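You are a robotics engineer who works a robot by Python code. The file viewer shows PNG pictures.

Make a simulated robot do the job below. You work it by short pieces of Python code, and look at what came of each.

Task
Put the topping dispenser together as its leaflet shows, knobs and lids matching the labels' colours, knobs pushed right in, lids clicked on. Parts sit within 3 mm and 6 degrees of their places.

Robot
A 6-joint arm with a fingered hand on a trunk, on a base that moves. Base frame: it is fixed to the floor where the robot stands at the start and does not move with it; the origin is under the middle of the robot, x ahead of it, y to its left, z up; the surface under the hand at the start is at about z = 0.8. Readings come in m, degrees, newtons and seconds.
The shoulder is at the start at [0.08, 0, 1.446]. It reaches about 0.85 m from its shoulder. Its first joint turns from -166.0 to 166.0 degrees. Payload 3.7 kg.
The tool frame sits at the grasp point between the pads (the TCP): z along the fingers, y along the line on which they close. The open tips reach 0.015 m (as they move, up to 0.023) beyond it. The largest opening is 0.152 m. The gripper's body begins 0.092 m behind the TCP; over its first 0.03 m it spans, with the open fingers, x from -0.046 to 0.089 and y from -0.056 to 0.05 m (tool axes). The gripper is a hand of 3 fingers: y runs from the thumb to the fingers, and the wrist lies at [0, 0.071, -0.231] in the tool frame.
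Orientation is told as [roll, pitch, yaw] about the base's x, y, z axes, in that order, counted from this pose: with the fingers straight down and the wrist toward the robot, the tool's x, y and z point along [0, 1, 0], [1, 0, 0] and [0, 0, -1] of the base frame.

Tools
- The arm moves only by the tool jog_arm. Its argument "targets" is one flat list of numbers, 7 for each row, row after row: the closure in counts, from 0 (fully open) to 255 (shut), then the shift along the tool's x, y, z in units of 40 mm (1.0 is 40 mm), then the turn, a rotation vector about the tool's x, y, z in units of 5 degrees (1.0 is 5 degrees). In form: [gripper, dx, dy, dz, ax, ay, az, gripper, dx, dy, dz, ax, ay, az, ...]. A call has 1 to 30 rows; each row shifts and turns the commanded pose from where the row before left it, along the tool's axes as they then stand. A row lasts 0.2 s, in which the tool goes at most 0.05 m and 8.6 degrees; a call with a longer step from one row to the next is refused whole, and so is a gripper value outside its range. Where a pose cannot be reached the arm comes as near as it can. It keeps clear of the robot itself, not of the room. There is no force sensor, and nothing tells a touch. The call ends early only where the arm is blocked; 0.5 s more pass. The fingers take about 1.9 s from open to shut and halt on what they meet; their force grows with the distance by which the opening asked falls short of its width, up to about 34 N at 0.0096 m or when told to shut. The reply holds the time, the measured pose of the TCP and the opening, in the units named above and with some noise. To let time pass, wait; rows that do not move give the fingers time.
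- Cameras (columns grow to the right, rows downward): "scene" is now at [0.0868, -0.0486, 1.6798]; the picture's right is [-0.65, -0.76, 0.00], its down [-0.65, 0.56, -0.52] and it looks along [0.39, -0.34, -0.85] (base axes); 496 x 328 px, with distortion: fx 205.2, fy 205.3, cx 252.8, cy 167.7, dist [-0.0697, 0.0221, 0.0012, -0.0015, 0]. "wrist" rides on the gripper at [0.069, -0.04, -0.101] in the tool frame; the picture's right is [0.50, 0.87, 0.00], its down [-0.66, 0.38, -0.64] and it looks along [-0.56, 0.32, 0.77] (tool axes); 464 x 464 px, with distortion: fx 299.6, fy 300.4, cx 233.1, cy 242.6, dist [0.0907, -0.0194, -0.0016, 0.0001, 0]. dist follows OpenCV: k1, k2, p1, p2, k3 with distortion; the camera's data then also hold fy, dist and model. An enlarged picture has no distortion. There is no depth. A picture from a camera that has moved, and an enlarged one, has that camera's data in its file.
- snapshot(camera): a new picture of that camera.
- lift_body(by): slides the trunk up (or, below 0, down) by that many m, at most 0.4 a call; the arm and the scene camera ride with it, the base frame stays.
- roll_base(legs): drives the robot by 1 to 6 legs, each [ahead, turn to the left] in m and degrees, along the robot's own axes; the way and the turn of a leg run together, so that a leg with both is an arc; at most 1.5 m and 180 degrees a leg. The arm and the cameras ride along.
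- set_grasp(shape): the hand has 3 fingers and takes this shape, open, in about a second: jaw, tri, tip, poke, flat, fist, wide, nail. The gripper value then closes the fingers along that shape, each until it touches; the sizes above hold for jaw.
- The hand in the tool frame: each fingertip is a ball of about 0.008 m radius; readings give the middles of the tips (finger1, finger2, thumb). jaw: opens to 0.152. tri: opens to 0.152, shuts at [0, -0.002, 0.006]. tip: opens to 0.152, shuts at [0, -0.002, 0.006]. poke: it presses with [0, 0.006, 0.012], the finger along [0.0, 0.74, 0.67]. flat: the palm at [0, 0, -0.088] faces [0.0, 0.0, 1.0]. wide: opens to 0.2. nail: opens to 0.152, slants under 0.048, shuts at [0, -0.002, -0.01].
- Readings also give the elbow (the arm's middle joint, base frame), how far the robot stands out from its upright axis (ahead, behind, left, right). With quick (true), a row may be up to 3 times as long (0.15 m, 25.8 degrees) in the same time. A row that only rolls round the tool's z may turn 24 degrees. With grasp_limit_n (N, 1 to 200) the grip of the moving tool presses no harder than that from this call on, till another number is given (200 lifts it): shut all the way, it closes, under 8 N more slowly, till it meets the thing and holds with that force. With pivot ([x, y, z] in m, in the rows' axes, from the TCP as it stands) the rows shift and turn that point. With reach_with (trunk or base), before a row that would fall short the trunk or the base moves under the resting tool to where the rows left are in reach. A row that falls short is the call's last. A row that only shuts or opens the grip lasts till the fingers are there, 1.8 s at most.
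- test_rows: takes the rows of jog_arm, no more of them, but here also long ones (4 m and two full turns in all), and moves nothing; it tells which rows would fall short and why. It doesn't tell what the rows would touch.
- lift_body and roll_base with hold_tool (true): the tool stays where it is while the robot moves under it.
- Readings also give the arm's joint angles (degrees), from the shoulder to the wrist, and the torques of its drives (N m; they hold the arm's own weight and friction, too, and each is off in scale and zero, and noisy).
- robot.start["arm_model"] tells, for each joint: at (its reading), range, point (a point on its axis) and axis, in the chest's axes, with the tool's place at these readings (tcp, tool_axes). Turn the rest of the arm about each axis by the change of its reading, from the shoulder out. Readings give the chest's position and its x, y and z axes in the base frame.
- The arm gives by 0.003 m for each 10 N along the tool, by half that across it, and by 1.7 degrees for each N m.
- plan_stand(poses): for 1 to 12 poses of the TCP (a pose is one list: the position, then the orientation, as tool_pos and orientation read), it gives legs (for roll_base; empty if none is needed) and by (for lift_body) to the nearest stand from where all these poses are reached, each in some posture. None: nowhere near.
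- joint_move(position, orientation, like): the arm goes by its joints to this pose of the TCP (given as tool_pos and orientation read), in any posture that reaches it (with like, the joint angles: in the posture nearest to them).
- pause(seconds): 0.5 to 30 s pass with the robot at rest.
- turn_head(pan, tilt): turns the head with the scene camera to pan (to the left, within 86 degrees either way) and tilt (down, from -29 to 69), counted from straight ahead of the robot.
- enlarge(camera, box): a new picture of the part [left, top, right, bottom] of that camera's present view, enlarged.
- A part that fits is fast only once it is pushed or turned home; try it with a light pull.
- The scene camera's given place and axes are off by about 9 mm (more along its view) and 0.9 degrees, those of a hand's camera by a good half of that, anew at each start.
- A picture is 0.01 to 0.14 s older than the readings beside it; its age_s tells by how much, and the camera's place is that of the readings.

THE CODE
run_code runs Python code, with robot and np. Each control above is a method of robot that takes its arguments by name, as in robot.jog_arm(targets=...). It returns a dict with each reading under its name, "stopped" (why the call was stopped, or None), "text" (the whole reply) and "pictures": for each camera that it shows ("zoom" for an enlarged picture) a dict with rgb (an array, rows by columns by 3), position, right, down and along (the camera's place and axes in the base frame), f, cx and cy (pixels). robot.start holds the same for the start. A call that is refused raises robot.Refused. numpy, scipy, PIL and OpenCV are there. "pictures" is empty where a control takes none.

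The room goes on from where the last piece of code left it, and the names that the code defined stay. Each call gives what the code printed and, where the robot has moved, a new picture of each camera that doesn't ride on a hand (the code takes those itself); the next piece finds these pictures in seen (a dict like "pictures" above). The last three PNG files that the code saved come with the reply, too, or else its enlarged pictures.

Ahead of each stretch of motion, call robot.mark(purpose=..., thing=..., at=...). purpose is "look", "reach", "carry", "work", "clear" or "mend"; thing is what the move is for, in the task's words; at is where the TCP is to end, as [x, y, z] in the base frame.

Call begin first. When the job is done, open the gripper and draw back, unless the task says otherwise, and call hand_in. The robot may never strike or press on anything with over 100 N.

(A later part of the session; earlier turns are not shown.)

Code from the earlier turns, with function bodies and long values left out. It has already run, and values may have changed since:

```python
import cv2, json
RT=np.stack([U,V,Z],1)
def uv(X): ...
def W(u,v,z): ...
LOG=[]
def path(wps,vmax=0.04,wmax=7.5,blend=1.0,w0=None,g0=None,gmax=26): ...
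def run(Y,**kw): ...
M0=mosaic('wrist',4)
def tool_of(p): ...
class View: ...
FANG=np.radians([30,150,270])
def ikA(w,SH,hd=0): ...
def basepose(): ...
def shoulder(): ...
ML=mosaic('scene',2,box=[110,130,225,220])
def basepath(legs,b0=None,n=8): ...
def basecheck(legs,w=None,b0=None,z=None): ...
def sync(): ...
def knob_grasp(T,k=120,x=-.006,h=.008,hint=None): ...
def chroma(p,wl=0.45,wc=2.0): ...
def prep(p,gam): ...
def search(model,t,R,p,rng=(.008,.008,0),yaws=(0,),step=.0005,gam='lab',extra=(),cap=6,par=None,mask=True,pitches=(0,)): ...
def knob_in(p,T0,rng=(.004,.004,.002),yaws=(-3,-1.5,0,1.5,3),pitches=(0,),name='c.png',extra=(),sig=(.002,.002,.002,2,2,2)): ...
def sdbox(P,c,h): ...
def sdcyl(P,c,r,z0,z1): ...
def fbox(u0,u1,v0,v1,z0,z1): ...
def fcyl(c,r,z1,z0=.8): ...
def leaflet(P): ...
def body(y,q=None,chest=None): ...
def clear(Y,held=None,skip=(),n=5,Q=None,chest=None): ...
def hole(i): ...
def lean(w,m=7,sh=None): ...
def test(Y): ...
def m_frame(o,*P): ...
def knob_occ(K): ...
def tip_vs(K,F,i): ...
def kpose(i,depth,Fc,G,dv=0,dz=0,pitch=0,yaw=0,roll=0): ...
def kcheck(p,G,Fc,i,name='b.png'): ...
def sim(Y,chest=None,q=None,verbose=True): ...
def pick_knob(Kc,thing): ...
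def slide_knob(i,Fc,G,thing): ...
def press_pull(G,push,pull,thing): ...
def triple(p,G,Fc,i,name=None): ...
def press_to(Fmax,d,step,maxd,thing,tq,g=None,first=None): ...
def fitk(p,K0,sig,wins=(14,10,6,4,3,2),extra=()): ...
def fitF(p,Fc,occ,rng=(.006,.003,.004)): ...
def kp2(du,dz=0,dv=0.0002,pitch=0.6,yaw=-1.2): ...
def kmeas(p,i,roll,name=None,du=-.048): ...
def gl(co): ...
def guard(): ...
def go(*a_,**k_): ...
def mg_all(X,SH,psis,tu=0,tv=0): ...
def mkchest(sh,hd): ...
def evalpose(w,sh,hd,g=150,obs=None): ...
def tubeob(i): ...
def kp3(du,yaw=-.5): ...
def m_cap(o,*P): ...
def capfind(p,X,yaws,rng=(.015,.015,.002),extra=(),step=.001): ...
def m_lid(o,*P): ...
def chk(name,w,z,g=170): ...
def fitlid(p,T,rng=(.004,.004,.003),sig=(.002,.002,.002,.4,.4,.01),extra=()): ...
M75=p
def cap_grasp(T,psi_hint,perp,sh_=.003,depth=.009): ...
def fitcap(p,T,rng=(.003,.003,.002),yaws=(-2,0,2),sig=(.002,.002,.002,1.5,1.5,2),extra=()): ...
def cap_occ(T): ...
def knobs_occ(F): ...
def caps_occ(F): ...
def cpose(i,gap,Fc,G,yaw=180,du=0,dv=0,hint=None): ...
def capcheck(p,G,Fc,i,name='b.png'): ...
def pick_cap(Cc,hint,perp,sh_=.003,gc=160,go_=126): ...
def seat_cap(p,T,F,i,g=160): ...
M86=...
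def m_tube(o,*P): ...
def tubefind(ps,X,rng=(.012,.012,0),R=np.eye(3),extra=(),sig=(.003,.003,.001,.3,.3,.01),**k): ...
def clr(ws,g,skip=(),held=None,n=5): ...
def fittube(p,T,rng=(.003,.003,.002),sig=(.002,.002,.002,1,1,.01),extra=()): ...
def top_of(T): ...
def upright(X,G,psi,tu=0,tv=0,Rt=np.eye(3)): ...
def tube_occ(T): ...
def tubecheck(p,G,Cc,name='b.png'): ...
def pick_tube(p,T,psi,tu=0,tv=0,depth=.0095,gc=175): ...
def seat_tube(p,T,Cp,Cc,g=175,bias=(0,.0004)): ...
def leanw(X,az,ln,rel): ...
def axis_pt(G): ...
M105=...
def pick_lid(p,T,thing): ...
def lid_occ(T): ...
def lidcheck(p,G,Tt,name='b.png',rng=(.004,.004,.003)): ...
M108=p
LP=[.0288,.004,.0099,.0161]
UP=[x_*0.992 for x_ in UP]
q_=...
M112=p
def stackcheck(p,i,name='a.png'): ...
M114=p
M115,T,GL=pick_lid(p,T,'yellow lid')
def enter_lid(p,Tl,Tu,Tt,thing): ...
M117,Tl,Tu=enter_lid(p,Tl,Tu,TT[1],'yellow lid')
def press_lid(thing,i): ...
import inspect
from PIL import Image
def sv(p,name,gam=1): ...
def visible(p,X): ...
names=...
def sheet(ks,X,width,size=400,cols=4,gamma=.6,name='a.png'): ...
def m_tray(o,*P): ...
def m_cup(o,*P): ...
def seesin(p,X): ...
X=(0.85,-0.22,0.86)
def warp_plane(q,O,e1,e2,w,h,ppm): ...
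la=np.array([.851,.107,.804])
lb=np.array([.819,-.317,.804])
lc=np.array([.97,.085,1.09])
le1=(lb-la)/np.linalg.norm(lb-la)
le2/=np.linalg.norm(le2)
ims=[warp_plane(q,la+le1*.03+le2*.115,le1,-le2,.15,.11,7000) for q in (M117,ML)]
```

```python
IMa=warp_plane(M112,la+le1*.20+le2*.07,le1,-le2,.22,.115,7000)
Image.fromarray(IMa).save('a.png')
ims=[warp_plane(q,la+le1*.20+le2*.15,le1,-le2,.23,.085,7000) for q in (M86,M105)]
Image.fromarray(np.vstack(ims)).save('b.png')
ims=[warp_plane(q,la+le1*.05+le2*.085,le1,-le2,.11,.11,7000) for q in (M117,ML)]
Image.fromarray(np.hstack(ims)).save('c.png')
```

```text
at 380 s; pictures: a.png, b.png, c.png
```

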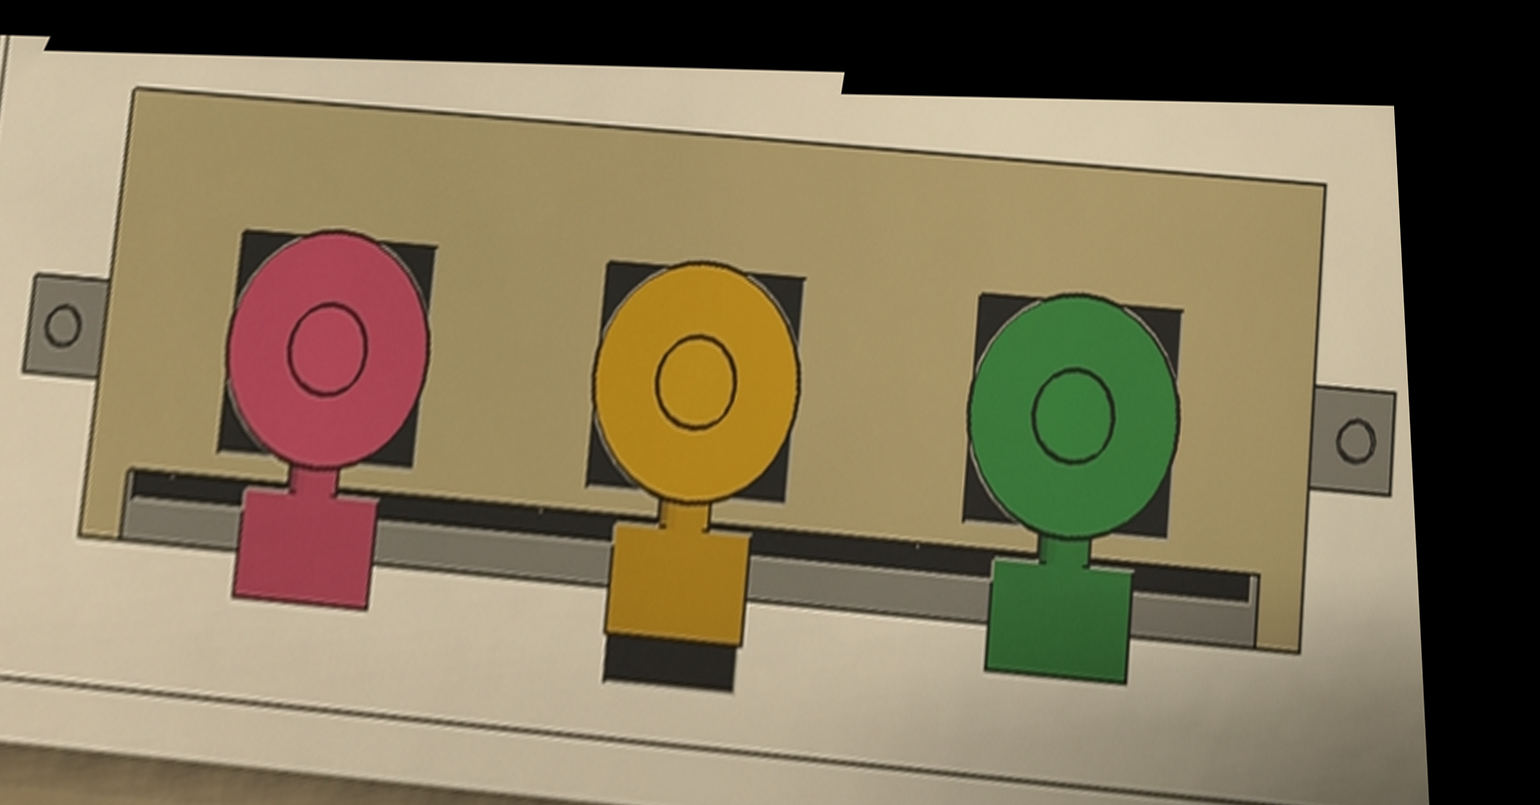

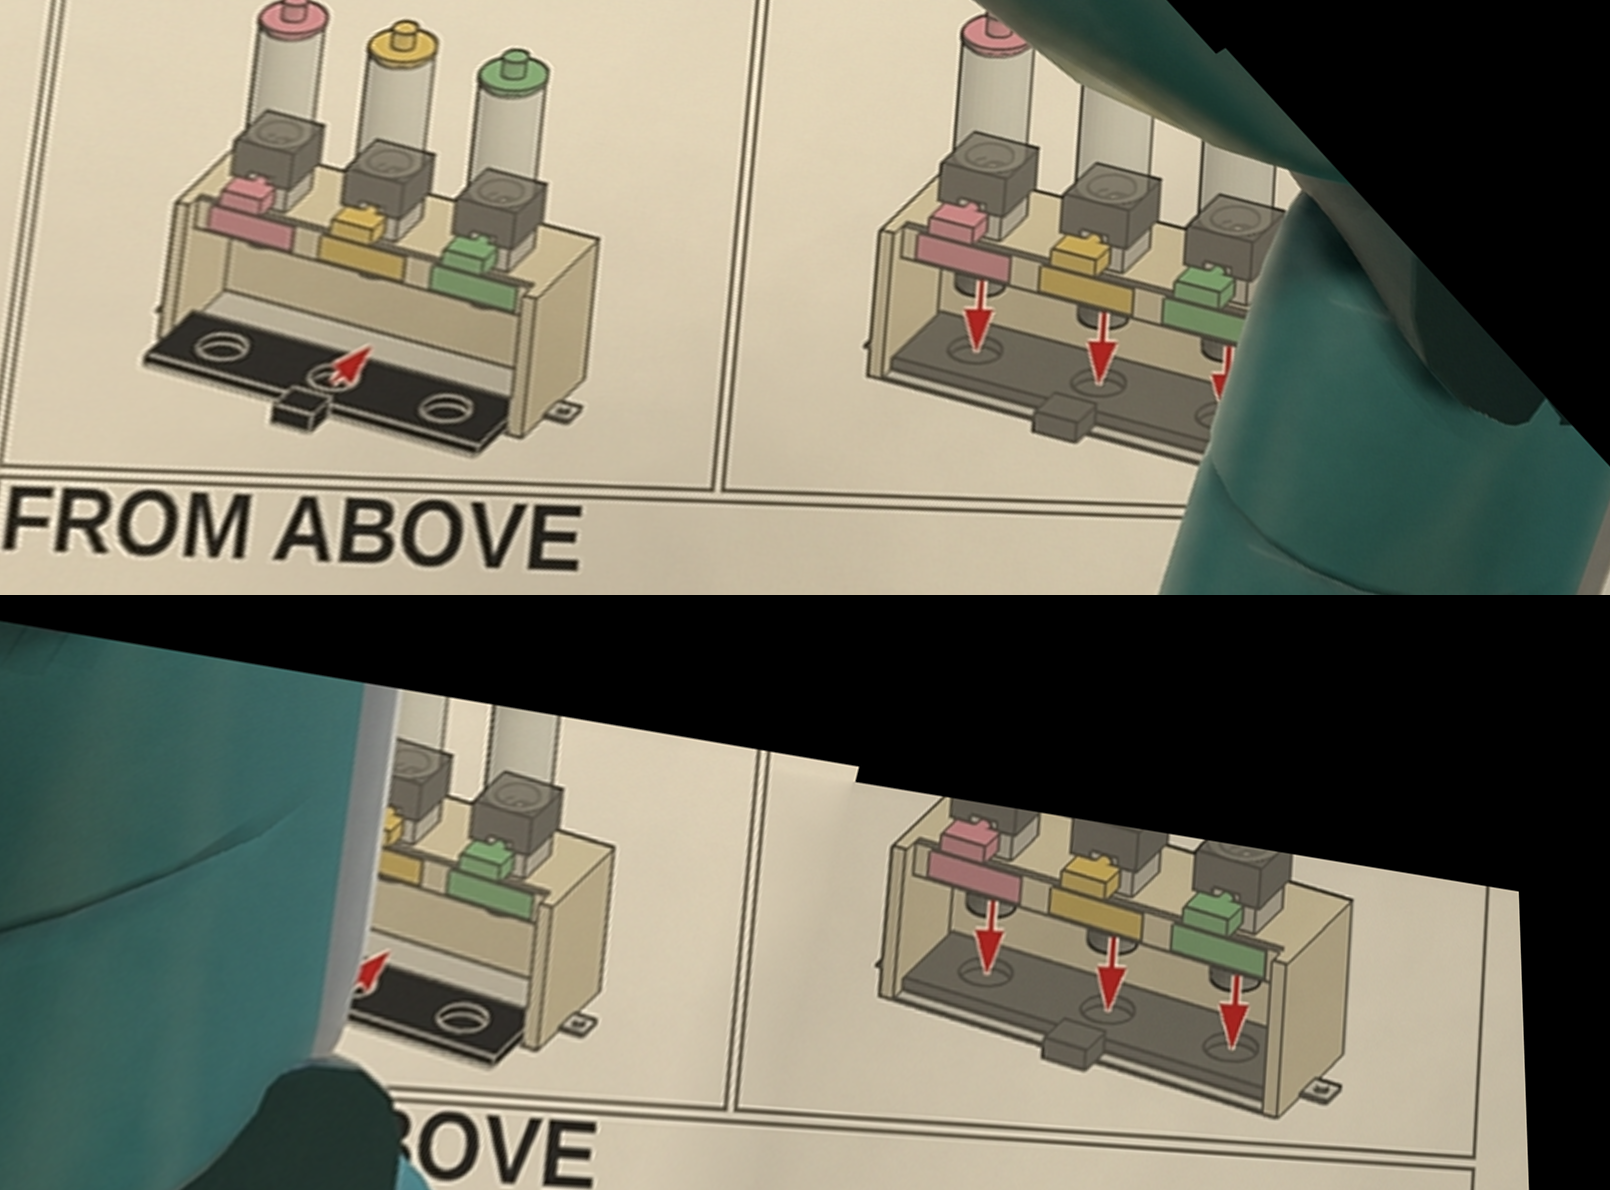

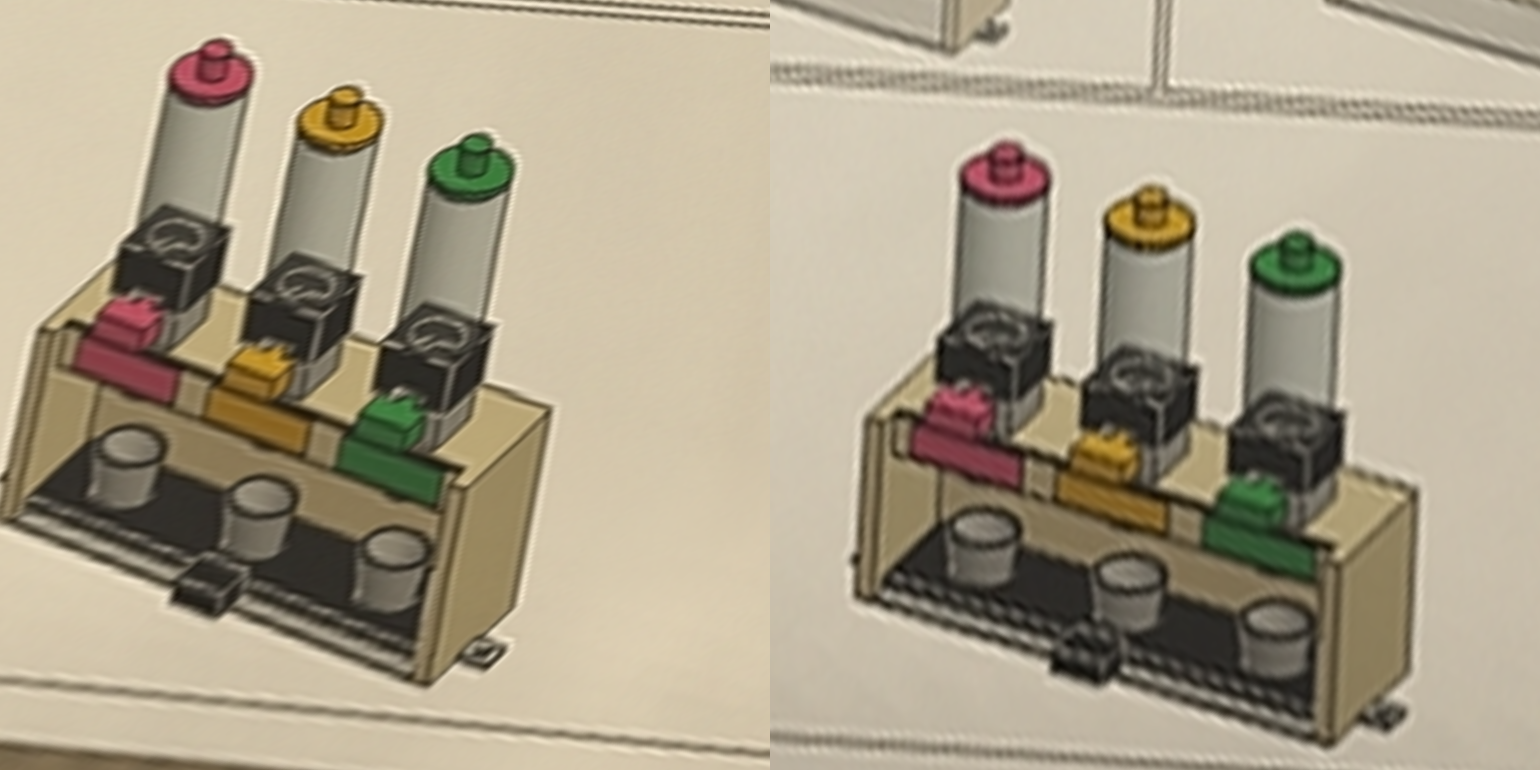

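```python
src=np.array([[134,88],[1326,184],[1300,654],[79,537]],np.float32);dst=np.array([[60,168],[60,-168],[-49,-168],[-49,168]],np.float32)
Hh=cv2.getPerspectiveTransform(src,dst)
pts={'lidP':(328,349),'lidY':(696,382),'lidG':(1074,415),'trayfrontL':(134,496),'trayfrontR':(1248,602),'trayfront':(500,532),'fascia':(500,504),'handleL':(604,681),'handleR':(733,691),'knobYL':(606,633),'knobYR':(742,645),'wallinL':(121,538),'wallinR':(1255,648),'lidtop':(700,262),'lidbot':(692,503)}
for k,v in pts.items(): print(k,cv2.perspectiveTransform(np.array([[v]],np.float32),Hh)[0,0].round(1))
# back wall foot in M114 / M75
ims=[]
for q in (M114,M75):
    v=View(q,np.array([0.69,-0.45,0.815]),0.16,size=900,gamma=.7);v.save('c.png' if q is M114 else 'b.png');ims.append(v)
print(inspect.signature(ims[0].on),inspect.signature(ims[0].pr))
```

```text
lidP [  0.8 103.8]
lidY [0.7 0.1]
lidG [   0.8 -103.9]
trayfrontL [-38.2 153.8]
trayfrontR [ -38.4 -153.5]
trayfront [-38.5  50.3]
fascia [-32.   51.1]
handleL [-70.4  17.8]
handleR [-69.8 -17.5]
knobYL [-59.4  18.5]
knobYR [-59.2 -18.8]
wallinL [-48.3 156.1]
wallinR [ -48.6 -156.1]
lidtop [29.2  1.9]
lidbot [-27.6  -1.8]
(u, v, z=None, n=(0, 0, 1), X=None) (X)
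at 380 s; pictures: c.png, b.png
```

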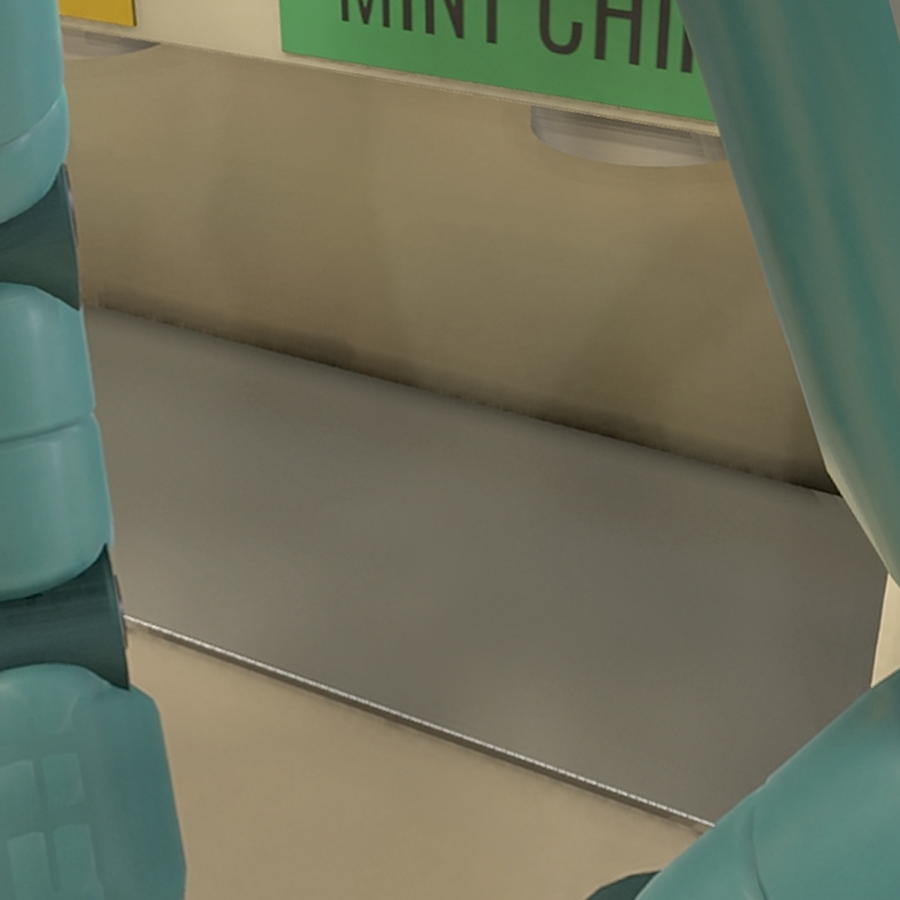

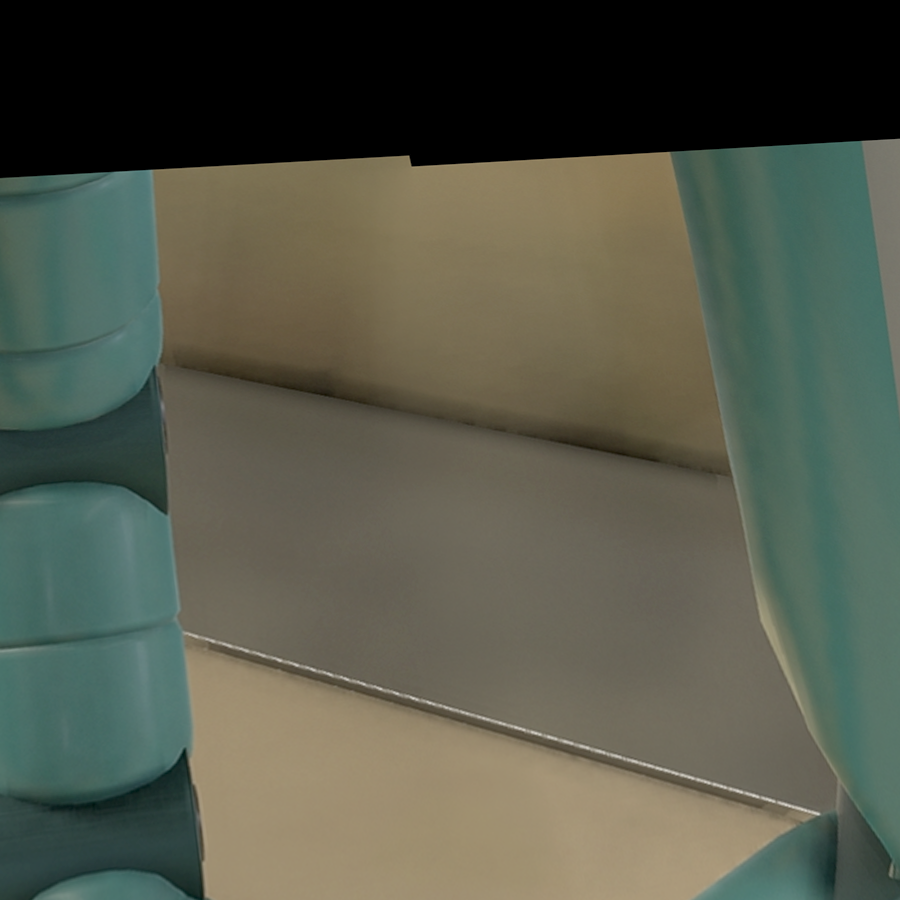

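```python
v=ims[0]
for nm,xy in [('front',(130,620)),('front',(710,825)),('back',(110,306)),('back',(470,402)),('back',(835,495))]: print(nm,v.on(*xy,0.806))
print('fascia lower edge',v.on(500,100,n=(1,0,0),X=(0.6495,0,0)))
print('spout low front',v.on(650,166,n=(1,0,0),X=(0.682-0.012,0,0)),'spout left',v.on(531,125,n=(1,0,0),X=(0.69,0,0)))
v=ims[1]
for nm,xy in [('front',(190,636)),('front',(815,813)),('back',(175,364)),('back',(470,424)),('back',(725,476))]: print(nm,v.on(*xy,0.806))
print('step',v.on(500,722,n=(1,0,0),X=(0.6315,0,0)),v.on(500,736,n=(1,0,0),X=(0.6315,0,0)))
print(LP,UP)
```

```text
front [ 0.631  -0.4243  0.806 ]
front [ 0.6318 -0.5227  0.806 ]
back [ 0.7227 -0.3455  0.806 ]
back [ 0.7221 -0.4368  0.806 ]
back [ 0.7231 -0.5111  0.806 ]
fascia lower edge [ 0.6495 -0.4799  0.8952]
spout low front [ 0.67   -0.4927  0.8821] spout left [ 0.69   -0.4645  0.8772]
front [ 0.6291 -0.4368  0.806 ]
front [ 0.6303 -0.5329  0.806 ]
back [ 0.7196 -0.3679  0.806 ]
back [ 0.7199 -0.4392  0.806 ]
back [ 0.7201 -0.4917  0.806 ]
step [ 0.6315 -0.4879  0.805 ] [ 0.6315 -0.4879  0.8026]
[0.0288, 0.004, 0.0099, 0.0161] [0.0279248, 0.0249984, 0.09920000000000001, 0.0025792, 0.0177568, 0.0144832, 0.010416]
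at 380 s; pictures: none, as the robot has not moved
```

```python
v=View(M115,np.array([0.553,-0.405,0.809]),0.025,size=800,gamma=.5);v.save('a.png')
for nm,X in [('start handle',(0.548,-0.247,0.816)),('mid left',(0.47,-0.22,0.83)),('mid right',(0.47,-0.38,0.83)),('end handle',(0.535,-0.382,0.82)),('near',(0.42,-0.32,0.83))]:
    print(nm);L=[]
    for psi in range(-180,181,20):
        q,m=ikA(np.r_[X,psi,0,0],shoulder()[None],basepose()[2]);L.append('%d:%d(%d)'%(psi,m[0],q[0][6]))
    print(' '.join(L))
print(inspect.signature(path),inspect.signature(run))
```

```text
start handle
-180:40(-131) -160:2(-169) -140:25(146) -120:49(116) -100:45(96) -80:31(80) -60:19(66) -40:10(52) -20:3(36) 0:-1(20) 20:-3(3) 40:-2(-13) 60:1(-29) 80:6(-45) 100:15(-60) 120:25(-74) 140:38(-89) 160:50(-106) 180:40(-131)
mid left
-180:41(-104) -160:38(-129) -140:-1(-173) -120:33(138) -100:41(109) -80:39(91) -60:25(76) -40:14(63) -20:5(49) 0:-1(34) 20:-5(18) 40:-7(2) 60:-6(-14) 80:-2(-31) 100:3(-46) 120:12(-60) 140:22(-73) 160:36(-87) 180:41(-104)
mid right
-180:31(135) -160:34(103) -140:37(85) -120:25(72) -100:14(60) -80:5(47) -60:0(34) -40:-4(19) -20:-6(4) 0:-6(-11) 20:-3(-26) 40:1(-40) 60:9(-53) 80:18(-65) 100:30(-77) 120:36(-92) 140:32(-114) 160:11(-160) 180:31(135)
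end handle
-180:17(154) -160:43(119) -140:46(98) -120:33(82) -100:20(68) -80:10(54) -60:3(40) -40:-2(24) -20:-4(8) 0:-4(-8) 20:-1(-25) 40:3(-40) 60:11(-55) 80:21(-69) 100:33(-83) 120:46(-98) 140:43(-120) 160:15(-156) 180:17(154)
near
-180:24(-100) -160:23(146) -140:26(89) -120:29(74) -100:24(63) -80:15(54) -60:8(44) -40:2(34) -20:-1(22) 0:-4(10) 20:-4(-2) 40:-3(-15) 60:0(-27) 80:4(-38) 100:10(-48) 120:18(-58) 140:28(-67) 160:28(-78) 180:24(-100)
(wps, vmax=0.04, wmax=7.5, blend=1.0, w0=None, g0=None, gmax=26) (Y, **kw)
at 380 s; pictures: a.png
```

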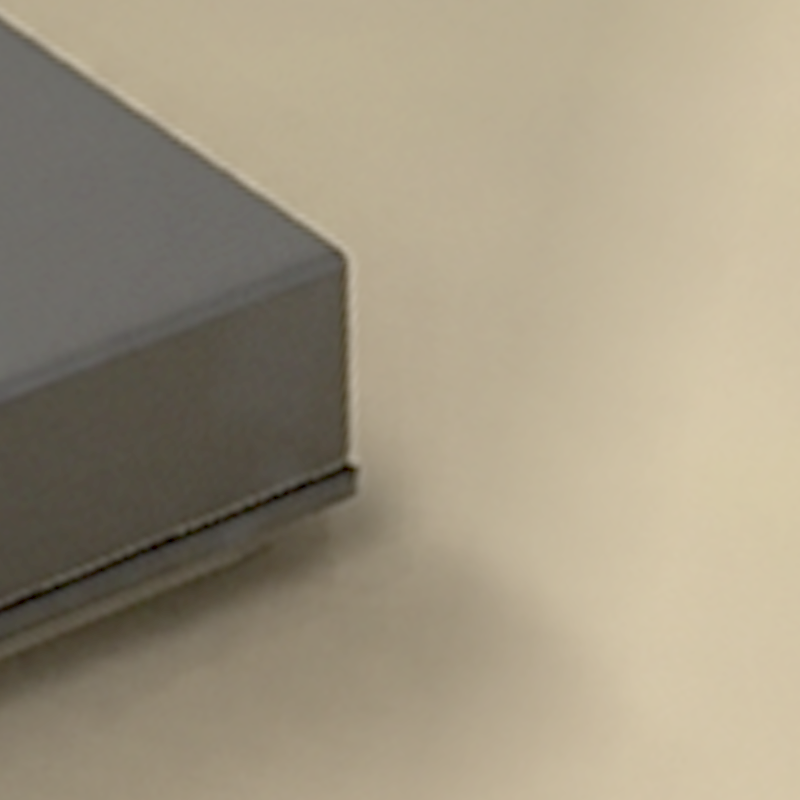

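```python
am=robot.start['arm_model'];print([ (j['range']) for j in am['joints']] if 'joints' in am else am)
sh=shoulder();hd=basepose()[2];print(sh,hd)
for dz in (0,.05,.1,.15,.2,.3):
    L=[]
    for d in (.1,.15,.2,.25,.3,.35,.4):
        mm_=[ikA(np.r_[sh[0]+d,sh[1],0.82,psi,0,0],(sh-[0,0,dz])[None],hd) for psi in (-40,-20,0,20,40)]
        k=int(np.argmin([x[1][0] for x in mm_]));L.append('%.2f:%d'%(d,mm_[k][1][0]))
        if d==.2: q_=mm_[k][0][0].round()
    print(dz,' '.join(L),q_)
```

```text
{'at': [-4.86, 50.09, 0.0, 25.21, 3.45, -115.17, 5.2], 'range': [[-164.0, 164.0], [-66.0, 124.0], [0.0, 0.0], [2.0, 147.0], [-164.0, 164.0], [-115.0, 55.0], [-172.0, 172.0]], 'point': [[0.0799, 0.0, 0.0983], [0.0799, 0.0, 0.0001], [0.1582, 0.0066, -0.0656], [0.3632, 0.0241, -0.192], [0.4351, 0.0302, -0.2471], [0.6066, 0.0448, -0.2923], [0.5616, 0.0448, -0.3459]], 'axis': [[0.0, 0.0, -1.0], [0.0848, -0.9964, 0.0], [0.0, 0.0, 0.0], [0.0848, -0.9964, 0.0], [0.9638, 0.082, -0.2536], [0.0694, -0.9959, -0.0582], [-0.6428, 0.0, -0.7661]], 'slides': [False, False, False, False, False, False, False], 'tcp': [0.5359, 0.0448, -0.5228], 'tool_axes': [[0.0, 1.0, 0.0], [1.0, 0.0, 0.0], [0.0, 0.0, -1.0]]}
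[ 0.333  -0.3451  1.4727] -33.88154402704923
0 0.10:-3 0.15:-4 0.20:-5 0.25:-3 0.30:0 0.35:9 0.40:-25 [ -34.   -3.   -0.   83.    0. -120.    0.]
0.05 0.10:-13 0.15:-15 0.20:-16 0.25:-15 0.30:-12 0.35:-6 0.40:5 [ -34.   -4.   -0.   96.    0. -131.    0.]
0.1 0.10:-24 0.15:-26 0.20:-27 0.25:-26 0.30:-23 0.35:-18 0.40:-11 [ -34.   -5.   -0.  107.    0. -142.    0.]
0.15 0.10:-35 0.15:-37 0.20:-38 0.25:-36 0.30:-34 0.35:-29 0.40:-22 [ -34.   -3.   -0.  116.    0. -153.    0.]
0.2 0.10:-48 0.15:-49 0.20:-49 0.25:-47 0.30:-44 0.35:-39 0.40:-33 [ -34.   -0.   -0.  124.    0. -164.    0.]
0.3 0.10:-50 0.15:-53 0.20:-56 0.25:-60 0.30:-63 0.35:-57 0.40:-50 [ -34.   12.   -0.  137.  180. -172. -180.]
at 380 s; pictures: none, as the robot has not moved
```

```python
for i,L in enumerate(LOG):
    r=L['r'];t=np.array(r['fingertips']);rr=np.hypot(t[:,0],t[:,1])*1e3
    if rr.max()-rr.min()>3.5: print(i,r['clock'],rr.round(1),(t[:,2]*1e3).round(1),r['gripper_width'],L['w'][:4].round(3))
```

```text
7 20.9 [14.2 27.8 27.4] [0.5 6.1 5.9] 0.0379 [   0.539   -0.026    0.851 -150.   ]
8 25.2 [14.2 27.8 27.4] [0.5 6.1 5.9] 0.037 [   0.683   -0.494    1.003 -150.   ]
9 26.7 [14.2 26.1 29.2] [0.5 4.7 5.7] 0.037 [   0.683   -0.494    0.985 -150.   ]
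10 27.6 [14.2 26.3 28.5] [0.5 4.5 6.4] 0.0365 [   0.684   -0.494    0.991 -150.   ]
11 28.5 [14.2 28.  27. ] [0.5 6.3 5.8] 0.0367 [   0.684   -0.495    0.994 -150.   ]
12 29.4 [18.  28.2 26. ] [3.6 6.3 6.3] 0.0371 [   0.684   -0.494    0.989 -150.   ]
13 30.3 [14.2 28.2 26. ] [0.6 6.3 6.3] 0.0363 [   0.683   -0.494    0.99  -150.   ]
14 31.4 [14.2 26.6 26.7] [0.6 5.3 5.6] 0.0366 [   0.68    -0.494    0.993 -150.13 ]
15 32.5 [18.4 27.7 28.6] [3.3 6.3 5.5] 0.0385 [   0.682   -0.494    0.989 -149.847]
16 34.0 [15.1 27.7 27.5] [1.9 6.3 6. ] 0.0372 [   0.684   -0.496    0.971 -149.841]
20 42.3 [13.4 28.1 26.9] [1.2 5.3 5.8] 0.0379 [   0.541    0.055    0.844 -150.   ]
21 46.0 [15.3 27.5 26.9] [1.7 5.5 5.8] 0.0376 [   0.683   -0.289    0.998 -149.187]
22 47.6 [13.3 27.5 26.9] [1.6 5.5 5.8] 0.0376 [   0.683   -0.289    0.981 -149.252]
23 49.1 [16.2 27.5 26.9] [2.5 5.5 5.8] 0.0371 [   0.685   -0.29     0.965 -149.466]
27 57.0 [28.8 27.6 24.3] [7.6 7.1 6.1] 0.0357 [  0.543   0.175   0.842 -90.   ]
31 65.8 [30.  30.4 37.1] [4.2 3.3 6.2] 0.055 [  0.682  -0.362   0.962 -90.705]
36 95.5 [10.1 11.1  6.4] [8.3 6.9 7.5] 0.0001 [   0.537   -0.667    0.82  -134.689]
39 99.9 [17.8 28.8 27.7] [2.1 5.4 6.3] 0.0408 [   0.55    -0.58     0.818 -136.226]
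40 103.9 [15.7 28.1 27.7] [1.2 5.8 6.3] 0.0403 [  0.582  -0.481   0.902 -15.644]
41 108.2 [15.7 28.1 27.7] [1.2 5.8 6.3] 0.0399 [  0.568  -0.277   0.948 119.489]
42 110.1 [18.  28.1 27.7] [0.9 5.8 6.3] 0.0402 [  0.593  -0.277   0.949 119.966]
43 112.2 [16.3 28.1 27.7] [2.4 5.8 6.3] 0.0395 [  0.631  -0.276   0.949 119.966]
44 113.5 [17.5 28.1 27.7] [1.  5.8 6.3] 0.0396 [  0.637  -0.276   0.949 119.966]
45 114.6 [17.2 28.1 27.7] [1.3 5.8 6.3] 0.0402 [  0.631  -0.276   0.949 119.966]
49 122.4 [18.3 28.5 28.1] [2.4 4.6 5.5] 0.0411 [ 0.418 -0.528  0.819 10.334]
50 126.9 [18.1 28.4 28.1] [2.8 6.1 5.5] 0.0399 [  0.573  -0.381   0.949 118.536]
51 128.6 [18.1 28.4 28.1] [2.8 6.1 5.5] 0.0398 [  0.595  -0.381   0.951 117.883]
52 130.7 [17.9 28.4 28.1] [2.3 6.1 5.5] 0.0395 [  0.632  -0.381   0.95  117.883]
53 132.2 [19.  28.4 28.1] [3.5 6.1 5.5] 0.0397 [  0.64   -0.381   0.95  117.883]
54 133.3 [19.  26.5 26.4] [3.5 5.2 4.7] 0.0382 [  0.633  -0.381   0.95  117.883]
55 134.5 [31.1 34.8 34. ] [5.9 6.1 6.5] 0.0524 [  0.633  -0.381   0.95  117.883]
57 136.8 [14.9 28.6 28.3] [1.1 4.9 4.6] 0.0413 [  0.628  -0.381   0.95  117.883]
58 138.0 [15.6 28.8 27.9] [2.2 6.2 5.7] 0.0392 [  0.636  -0.381   0.95  117.883]
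59 139.3 [14.2 28.8 27.9] [1.  6.2 5.7] 0.0393 [  0.628  -0.381   0.95  117.883]
60 140.2 [14.2 28.8 27.9] [1.  6.2 5.7] 0.0389 [  0.625  -0.381   0.95  117.883]
61 141.4 [14.2 29.4 27.9] [1.  5.8 5.7] 0.0392 [  0.609  -0.381   0.95  118.094]
62 142.7 [14.2 28.3 27.9] [1.  6.1 5.7] 0.0393 [  0.626  -0.381   0.95  118.094]
63 144.4 [13.9 26.8 25.5] [2.2 4.4 5.1] 0.0372 [  0.638  -0.381   0.95  118.094]
64 145.5 [20.2 25.2 24.3] [4.  4.7 5.6] 0.036 [  0.641  -0.381   0.95  118.094]
68 151.3 [ 9.2 10.5  5.6] [7.  7.8 6.8] 0.0 [  0.586  -0.382   0.952 118.1  ]
72 156.9 [34.8 19.8 38.4] [5.8 0.4 6. ] 0.0546 [  0.628  -0.382   0.95  118.1  ]
73 158.2 [35.8 57.7 35.1] [5.9 5.8 6.5] 0.0674 [  0.597  -0.382   0.95  118.1  ]
80 167.0 [14.8 28.7 28. ] [0.6 5.9 6.4] 0.039 [  0.628  -0.383   0.951 120.   ]
81 168.9 [16.2 29.9 28. ] [2.3 6.4 6.4] 0.0385 [  0.568  -0.382   0.951 120.27 ]
82 170.2 [16.2 29.9 28. ] [2.3 6.4 6.4] 0.0385 [  0.577  -0.382   0.949 122.042]
83 172.6 [18.2 27.9 26.6] [4.7 6.4 6.7] 0.0358 [  0.627  -0.382   0.95  122.125]
92 187.6 [23.8 28.8 29.9] [5.2 5.  4.9] 0.0456 [  0.627  -0.381   0.95  120.   ]
93 188.3 [13.6 27.7 28.3] [2.1 4.8 6.9] 0.0397 [  0.627  -0.381   0.95  120.   ]
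94 189.5 [13.6 27.5 28.3] [2.1 6.4 6.9] 0.0395 [  0.624  -0.381   0.95  120.   ]
95 191.3 [13.6 27.5 28.3] [2.1 6.4 6.9] 0.0393 [  0.632  -0.383   0.951 120.031]
96 192.6 [13.6 27.5 28.3] [2.1 6.4 6.9] 0.0383 [  0.63   -0.383   0.951 120.031]
97 193.7 [30.1 34.7 35.5] [4.7 6.  6.2] 0.0526 [  0.63   -0.383   0.951 120.031]
101 202.0 [16.2 27.5 29.1] [0.9 5.  5.5] 0.0412 [  0.896  -0.571   0.819 120.246]
102 205.4 [16.2 28.1 29.1] [0.9 6.2 5.5] 0.0398 [  0.896  -0.571   0.819 120.246]
103 208.7 [16.  28.1 29.1] [2.1 6.2 5.5] 0.0395 [  0.571  -0.486   0.949 119.192]
104 210.0 [16.  28.1 29.1] [2.1 6.2 5.5] 0.0398 [  0.576  -0.485   0.952 119.222]
105 211.5 [16.  28.1 29.1] [2.1 6.2 5.5] 0.039 [  0.589  -0.487   0.952 119.371]
106 213.2 [16.  28.1 29.1] [2.1 6.2 5.5] 0.0395 [  0.62   -0.487   0.952 119.371]
107 214.9 [16.  28.1 29.1] [2.1 6.2 5.5] 0.0402 [  0.63   -0.487   0.952 118.871]
108 216.0 [16.  28.1 29.1] [2.1 6.2 5.5] 0.0408 [  0.628  -0.487   0.952 118.871]
109 217.5 [28.2 32.2 32.1] [4.3 6.1 6.8] 0.0474 [  0.628  -0.487   0.952 118.871]
119 236.6 [37.9 30.  37.3] [5.3 3.4 6.4] 0.0576 [ 0.798 -0.628  0.833 58.534]
120 239.2 [37.9 30.  37.3] [5.3 4.5 6.4] 0.057 [ 0.798 -0.628  0.833 58.534]
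121 243.1 [37.1 30.6 37.3] [6.4 4.5 6.4] 0.0576 [  0.68   -0.378   0.987 150.58 ]
122 244.8 [37.1 30.1 37.3] [6.4 5.3 6.4] 0.0572 [  0.68   -0.377   0.97  150.794]
123 246.1 [37.1 29.5 37.3] [6.4 3.9 6.4] 0.0576 [  0.68   -0.378   0.968 150.794]
124 247.2 [37.1 29.9 37.3] [6.4 4.6 6.4] 0.0571 [  0.68   -0.378   0.97  150.794]
128 253.8 [31.  39.2 37.9] [4.1 6.  6.8] 0.0593 [  0.705  -0.131   0.831 189.848]
129 257.5 [31.8 40.4 37.9] [5.  4.9 6.8] 0.0585 [  0.679  -0.279   0.986 120.191]
130 259.2 [31.8 40.4 37.9] [5.  4.9 6.8] 0.0592 [  0.68   -0.279   0.971 120.309]
131 260.3 [32.4 40.4 36.9] [3.9 4.9 5.3] 0.0591 [  0.68   -0.279   0.969 120.309]
135 268.1 [38.1 38.1 32.6] [6.6 6.2 3.8] 0.0586 [  0.641  -0.03    0.83  196.294]
136 272.8 [37.1 38.1 33.3] [5.4 6.2 4.2] 0.0573 [ 0.679 -0.489  0.986 89.982]
137 274.5 [37.1 38.1 33.3] [5.4 6.2 4.2] 0.0578 [ 0.678 -0.489  0.972 90.113]
at 380 s; pictures: none, as the robot has not moved
```

```python
L=[]
for k in names:
    q=globals()[k]
    if q['cam']!='wrist': continue
    t=np.array(q['S']['tips']);L.append((round(float(np.hypot(*t[2,:2]))*1e3),round(float(np.hypot(*t[0,:2]))*1e3),k,q['rgb'].shape[:2],round(q['f'])))
print(sorted(L))
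```

```text
[(4, 5, 'M58', (891, 893), 778), (5, 6, 'M46', (1255, 1269), 844), (6, 7, 'M45', (1255, 1269), 844), (6, 10, 'M23', (1318, 1319), 1224), (15, 16, 'M115', (1318, 1319), 1224), (15, 16, 'M116', (1740, 1751), 1459), (15, 16, 'M117', (1740, 1751), 1459), (15, 16, 'M118', (1318, 1320), 1097), (16, 16, 'M111', (1740, 1751), 1459), (16, 16, 'M49', (850, 855), 575), (17, 17, 'M108', (1740, 1751), 1459), (17, 17, 'M109', (1740, 1751), 1459), (17, 17, 'M110', (1740, 1751), 1459), (17, 17, 'M50', (850, 855), 575), (17, 18, 'M74', (1318, 1319), 1224), (17, 18, 'M75', (1255, 1269), 844), (18, 16, 'M112', (1740, 1751), 1459), (18, 18, 'M107', (1318, 1319), 1224), (23, 22, 'M56', (1309, 1309), 1142), (24, 29, 'M18', (887, 891), 1178), (25, 23, 'M44', (1309, 1309), 1142), (26, 14, 'M10', (887, 891), 1178), (26, 14, 'M43', (1309, 1309), 1142), (26, 18, 'M9', (887, 891), 1178), (26, 19, 'M36', (891, 889), 1296), (26, 24, 'M113', (1318, 1320), 1097), (26, 27, 'M19', (887, 891), 1178), (26, 27, 'M20', (887, 891), 1178), (27, 13, 'M14', (887, 891), 1178), (27, 14, 'M4', (1255, 1269), 844), (27, 14, 'M5', (1255, 1269), 844), (27, 14, 'M8', (887, 891), 1178), (27, 15, 'M15', (887, 891), 1178), (27, 16, 'M16', (887, 891), 1178), (27, 18, 'M55', (1309, 1309), 1142), (27, 26, 'M73', (1318, 1319), 1224), (28, 14, 'M39', (891, 889), 1296), (28, 14, 'M40', (891, 889), 1296), (28, 14, 'M41', (1255, 1269), 844), (28, 14, 'M42', (1309, 1309), 1142), (28, 14, 'M61', (891, 893), 778), (28, 14, 'M62', (891, 893), 778), (28, 14, 'M63', (891, 893), 778), (28, 15, 'M12', (887, 891), 1178), (28, 15, 'M37', (891, 889), 1296), (28, 15, 'M52', (1309, 1309), 1142), (28, 16, 'M26', (1255, 1269), 844), (28, 16, 'M28', (1317, 1317), 1304), (28, 16, 'M38', (891, 889), 1296), (28, 16, 'M53', (1736, 1741),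 1533), (28, 16, 'M54', (1316, 1317), 1092), (28, 17, 'M30', (891, 889), 1296), (28, 18, 'M25', (1318, 1319), 1224), (28, 18, 'M27', (1317, 1317), 1304), (28, 18, 'M29', (1317, 1317), 1304), (28, 18, 'M33', (1307, 1293), 980), (28, 18, 'M34', (1317, 1317), 1304), (28, 19, 'M35', (891, 889), 1296), (28, 28, 'M106', (1255, 1269), 844), (28, 28, 'M72', (1255, 1269), 844), (29, 14, 'M6', (887, 891), 1178), (29, 14, 'M7', (887, 891), 1178), (29, 16, 'M66', (1318, 1319), 1224), (29, 16, 'M67', (1255, 1269), 844), (29, 16, 'M68', (1316, 1317), 1092), (29, 16, 'M69', (1309, 1309), 1142), (29, 16, 'M70', (891, 893), 778), (29, 18, 'M11', (887, 891), 1178), (29, 28, 'M114', (1255, 1269), 844), (32, 28, 'M71', (891, 893), 778), (32, 34, 'M105', (1312, 1314), 1032), (32, 34, 'M96', (1312, 1314), 1032), (33, 34, 'M102', (1277, 1297), 912), (33, 34, 'M103', (1277, 1297), 912), (33, 34, 'M104', (1277, 1297), 912), (33, 37, 'M89', (1255, 1269), 844), (33, 37, 'M90', (1255, 1269), 844), (33, 38, 'M88', (1317, 1317), 1093), (34, 35, 'M93', (1310, 1282), 1043), (34, 35, 'M94', (1744, 1752), 1388), (34, 35, 'M95', (1312, 1314), 1032), (35, 34, 'M100', (1312, 1314), 1032), (35, 34, 'M98', (1310, 1282), 1043), (35, 34, 'M99', (1312, 1314), 1032), (35, 36, 'M48', (1255, 1269), 844), (36, 30, 'M64', (891, 893), 778), (36, 35, 'M57', (891, 893), 778), (37, 30, 'M21', (1255, 1269), 844), (37, 37, 'M59', (1309, 1309), 1142), (37, 37, 'M78', (1255, 1269), 844), (37, 37, 'M79', (1255, 1269), 844), (37, 37, 'M80', (1255, 1269), 844), (37, 38, 'M77', (1317, 1317), 1093), (38, 31, 'M83', (1317, 1317), 1093), (38, 32, 'M84', (1255, 1269), 844), (38, 32, 'M85', (1255, 1269), 844), (38, 35, 'M47', (1255, 1269), 844), (38, 38, 'M51', (1255, 1269), 844), (38, 38, 'M60', (891, 893), 778), (39, 40, 'M13', (892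, 894), 908), (39, 40, 'M17', (892, 894), 908), (40, 40, 'M22', (1305, 1309), 977), (40, 40, 'M24', (1305, 1309), 977), (41, 40, 'M31', (1305, 1309), 977), (41, 40, 'M65', (1255, 1269), 844), (43, 43, 'M3', (1255, 1269), 844), (44, 44, 'M97', (1255, 1269), 844), (45, 45, 'M81', (1255, 1269), 844), (46, 45, 'M86', (1255, 1269), 844), (46, 45, 'M92', (1255, 1269), 844), (46, 46, 'M91', (1255, 1269), 844), (47, 46, 'M101', (1255, 1269), 844), (47, 47, 'M82', (1255, 1269), 844), (48, 47, 'M87', (1255, 1269), 844), (48, 49, 'M76', (1255, 1269), 844), (54, 54, 'M1', (1688, 1705), 1138), (54, 55, 'M2', (1688, 1705), 1138), (84, 85, 'M0', (1688, 1705), 1138)]
at 380 s; pictures: none, as the robot has not moved
```

```python
def fplane(q,fi,h=0.0105,ppm=5000):
    t,R=tool_of(q);a=FANG[fi];e=np.array([np.cos(a),np.sin(a),0]);tt=np.array([1.,0,0]) if fi==2 else np.array([np.sin(a),-np.cos(a),0])
    O=t+R@(tt*h+np.array([0,0,-.09]));im=warp_plane(q,O,R@e,R[:,2],.11,.11,ppm);im=(255*(im/255.)**.7).astype(np.uint8).copy()
    for k in range(12):
        cv2.line(im,(int(k*.01*ppm),0),(int(k*.01*ppm),im.shape[0]),(255,255,255),1) if k%2==0 else None
        cv2.line(im,(0,int(k*.01*ppm)),(im.shape[1],int(k*.01*ppm)),(255,255,255),1) if k%2==1 else None
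    tp=np.array(q['S']['tips'])[fi];cv2.circle(im,(int(np.hypot(*tp[:2])*ppm),int((tp[2]+.09)*ppm)),int(.008*ppm),(255,255,0),1)
    return im
ims=[fplane(globals()[k],2) for k in ['M46','M75','M106','M78','M1','M0']]
Image.fromarray(np.vstack([np.hstack(ims[:3]),np.hstack(ims[3:])])).save('a.png')
ims=[fplane(globals()[k],0) for k in ['M46','M75','M106','M78','M1','M0']]
Image.fromarray(np.vstack([np.hstack(ims[:3]),np.hstack(ims[3:])])).save('b.png')
sv(M0,'c.png',.8)
```

```text
c.png (1688, 1705, 3) wrist [0.437 0.254 1.024]
at 380 s; pictures: a.png, b.png, c.png
```

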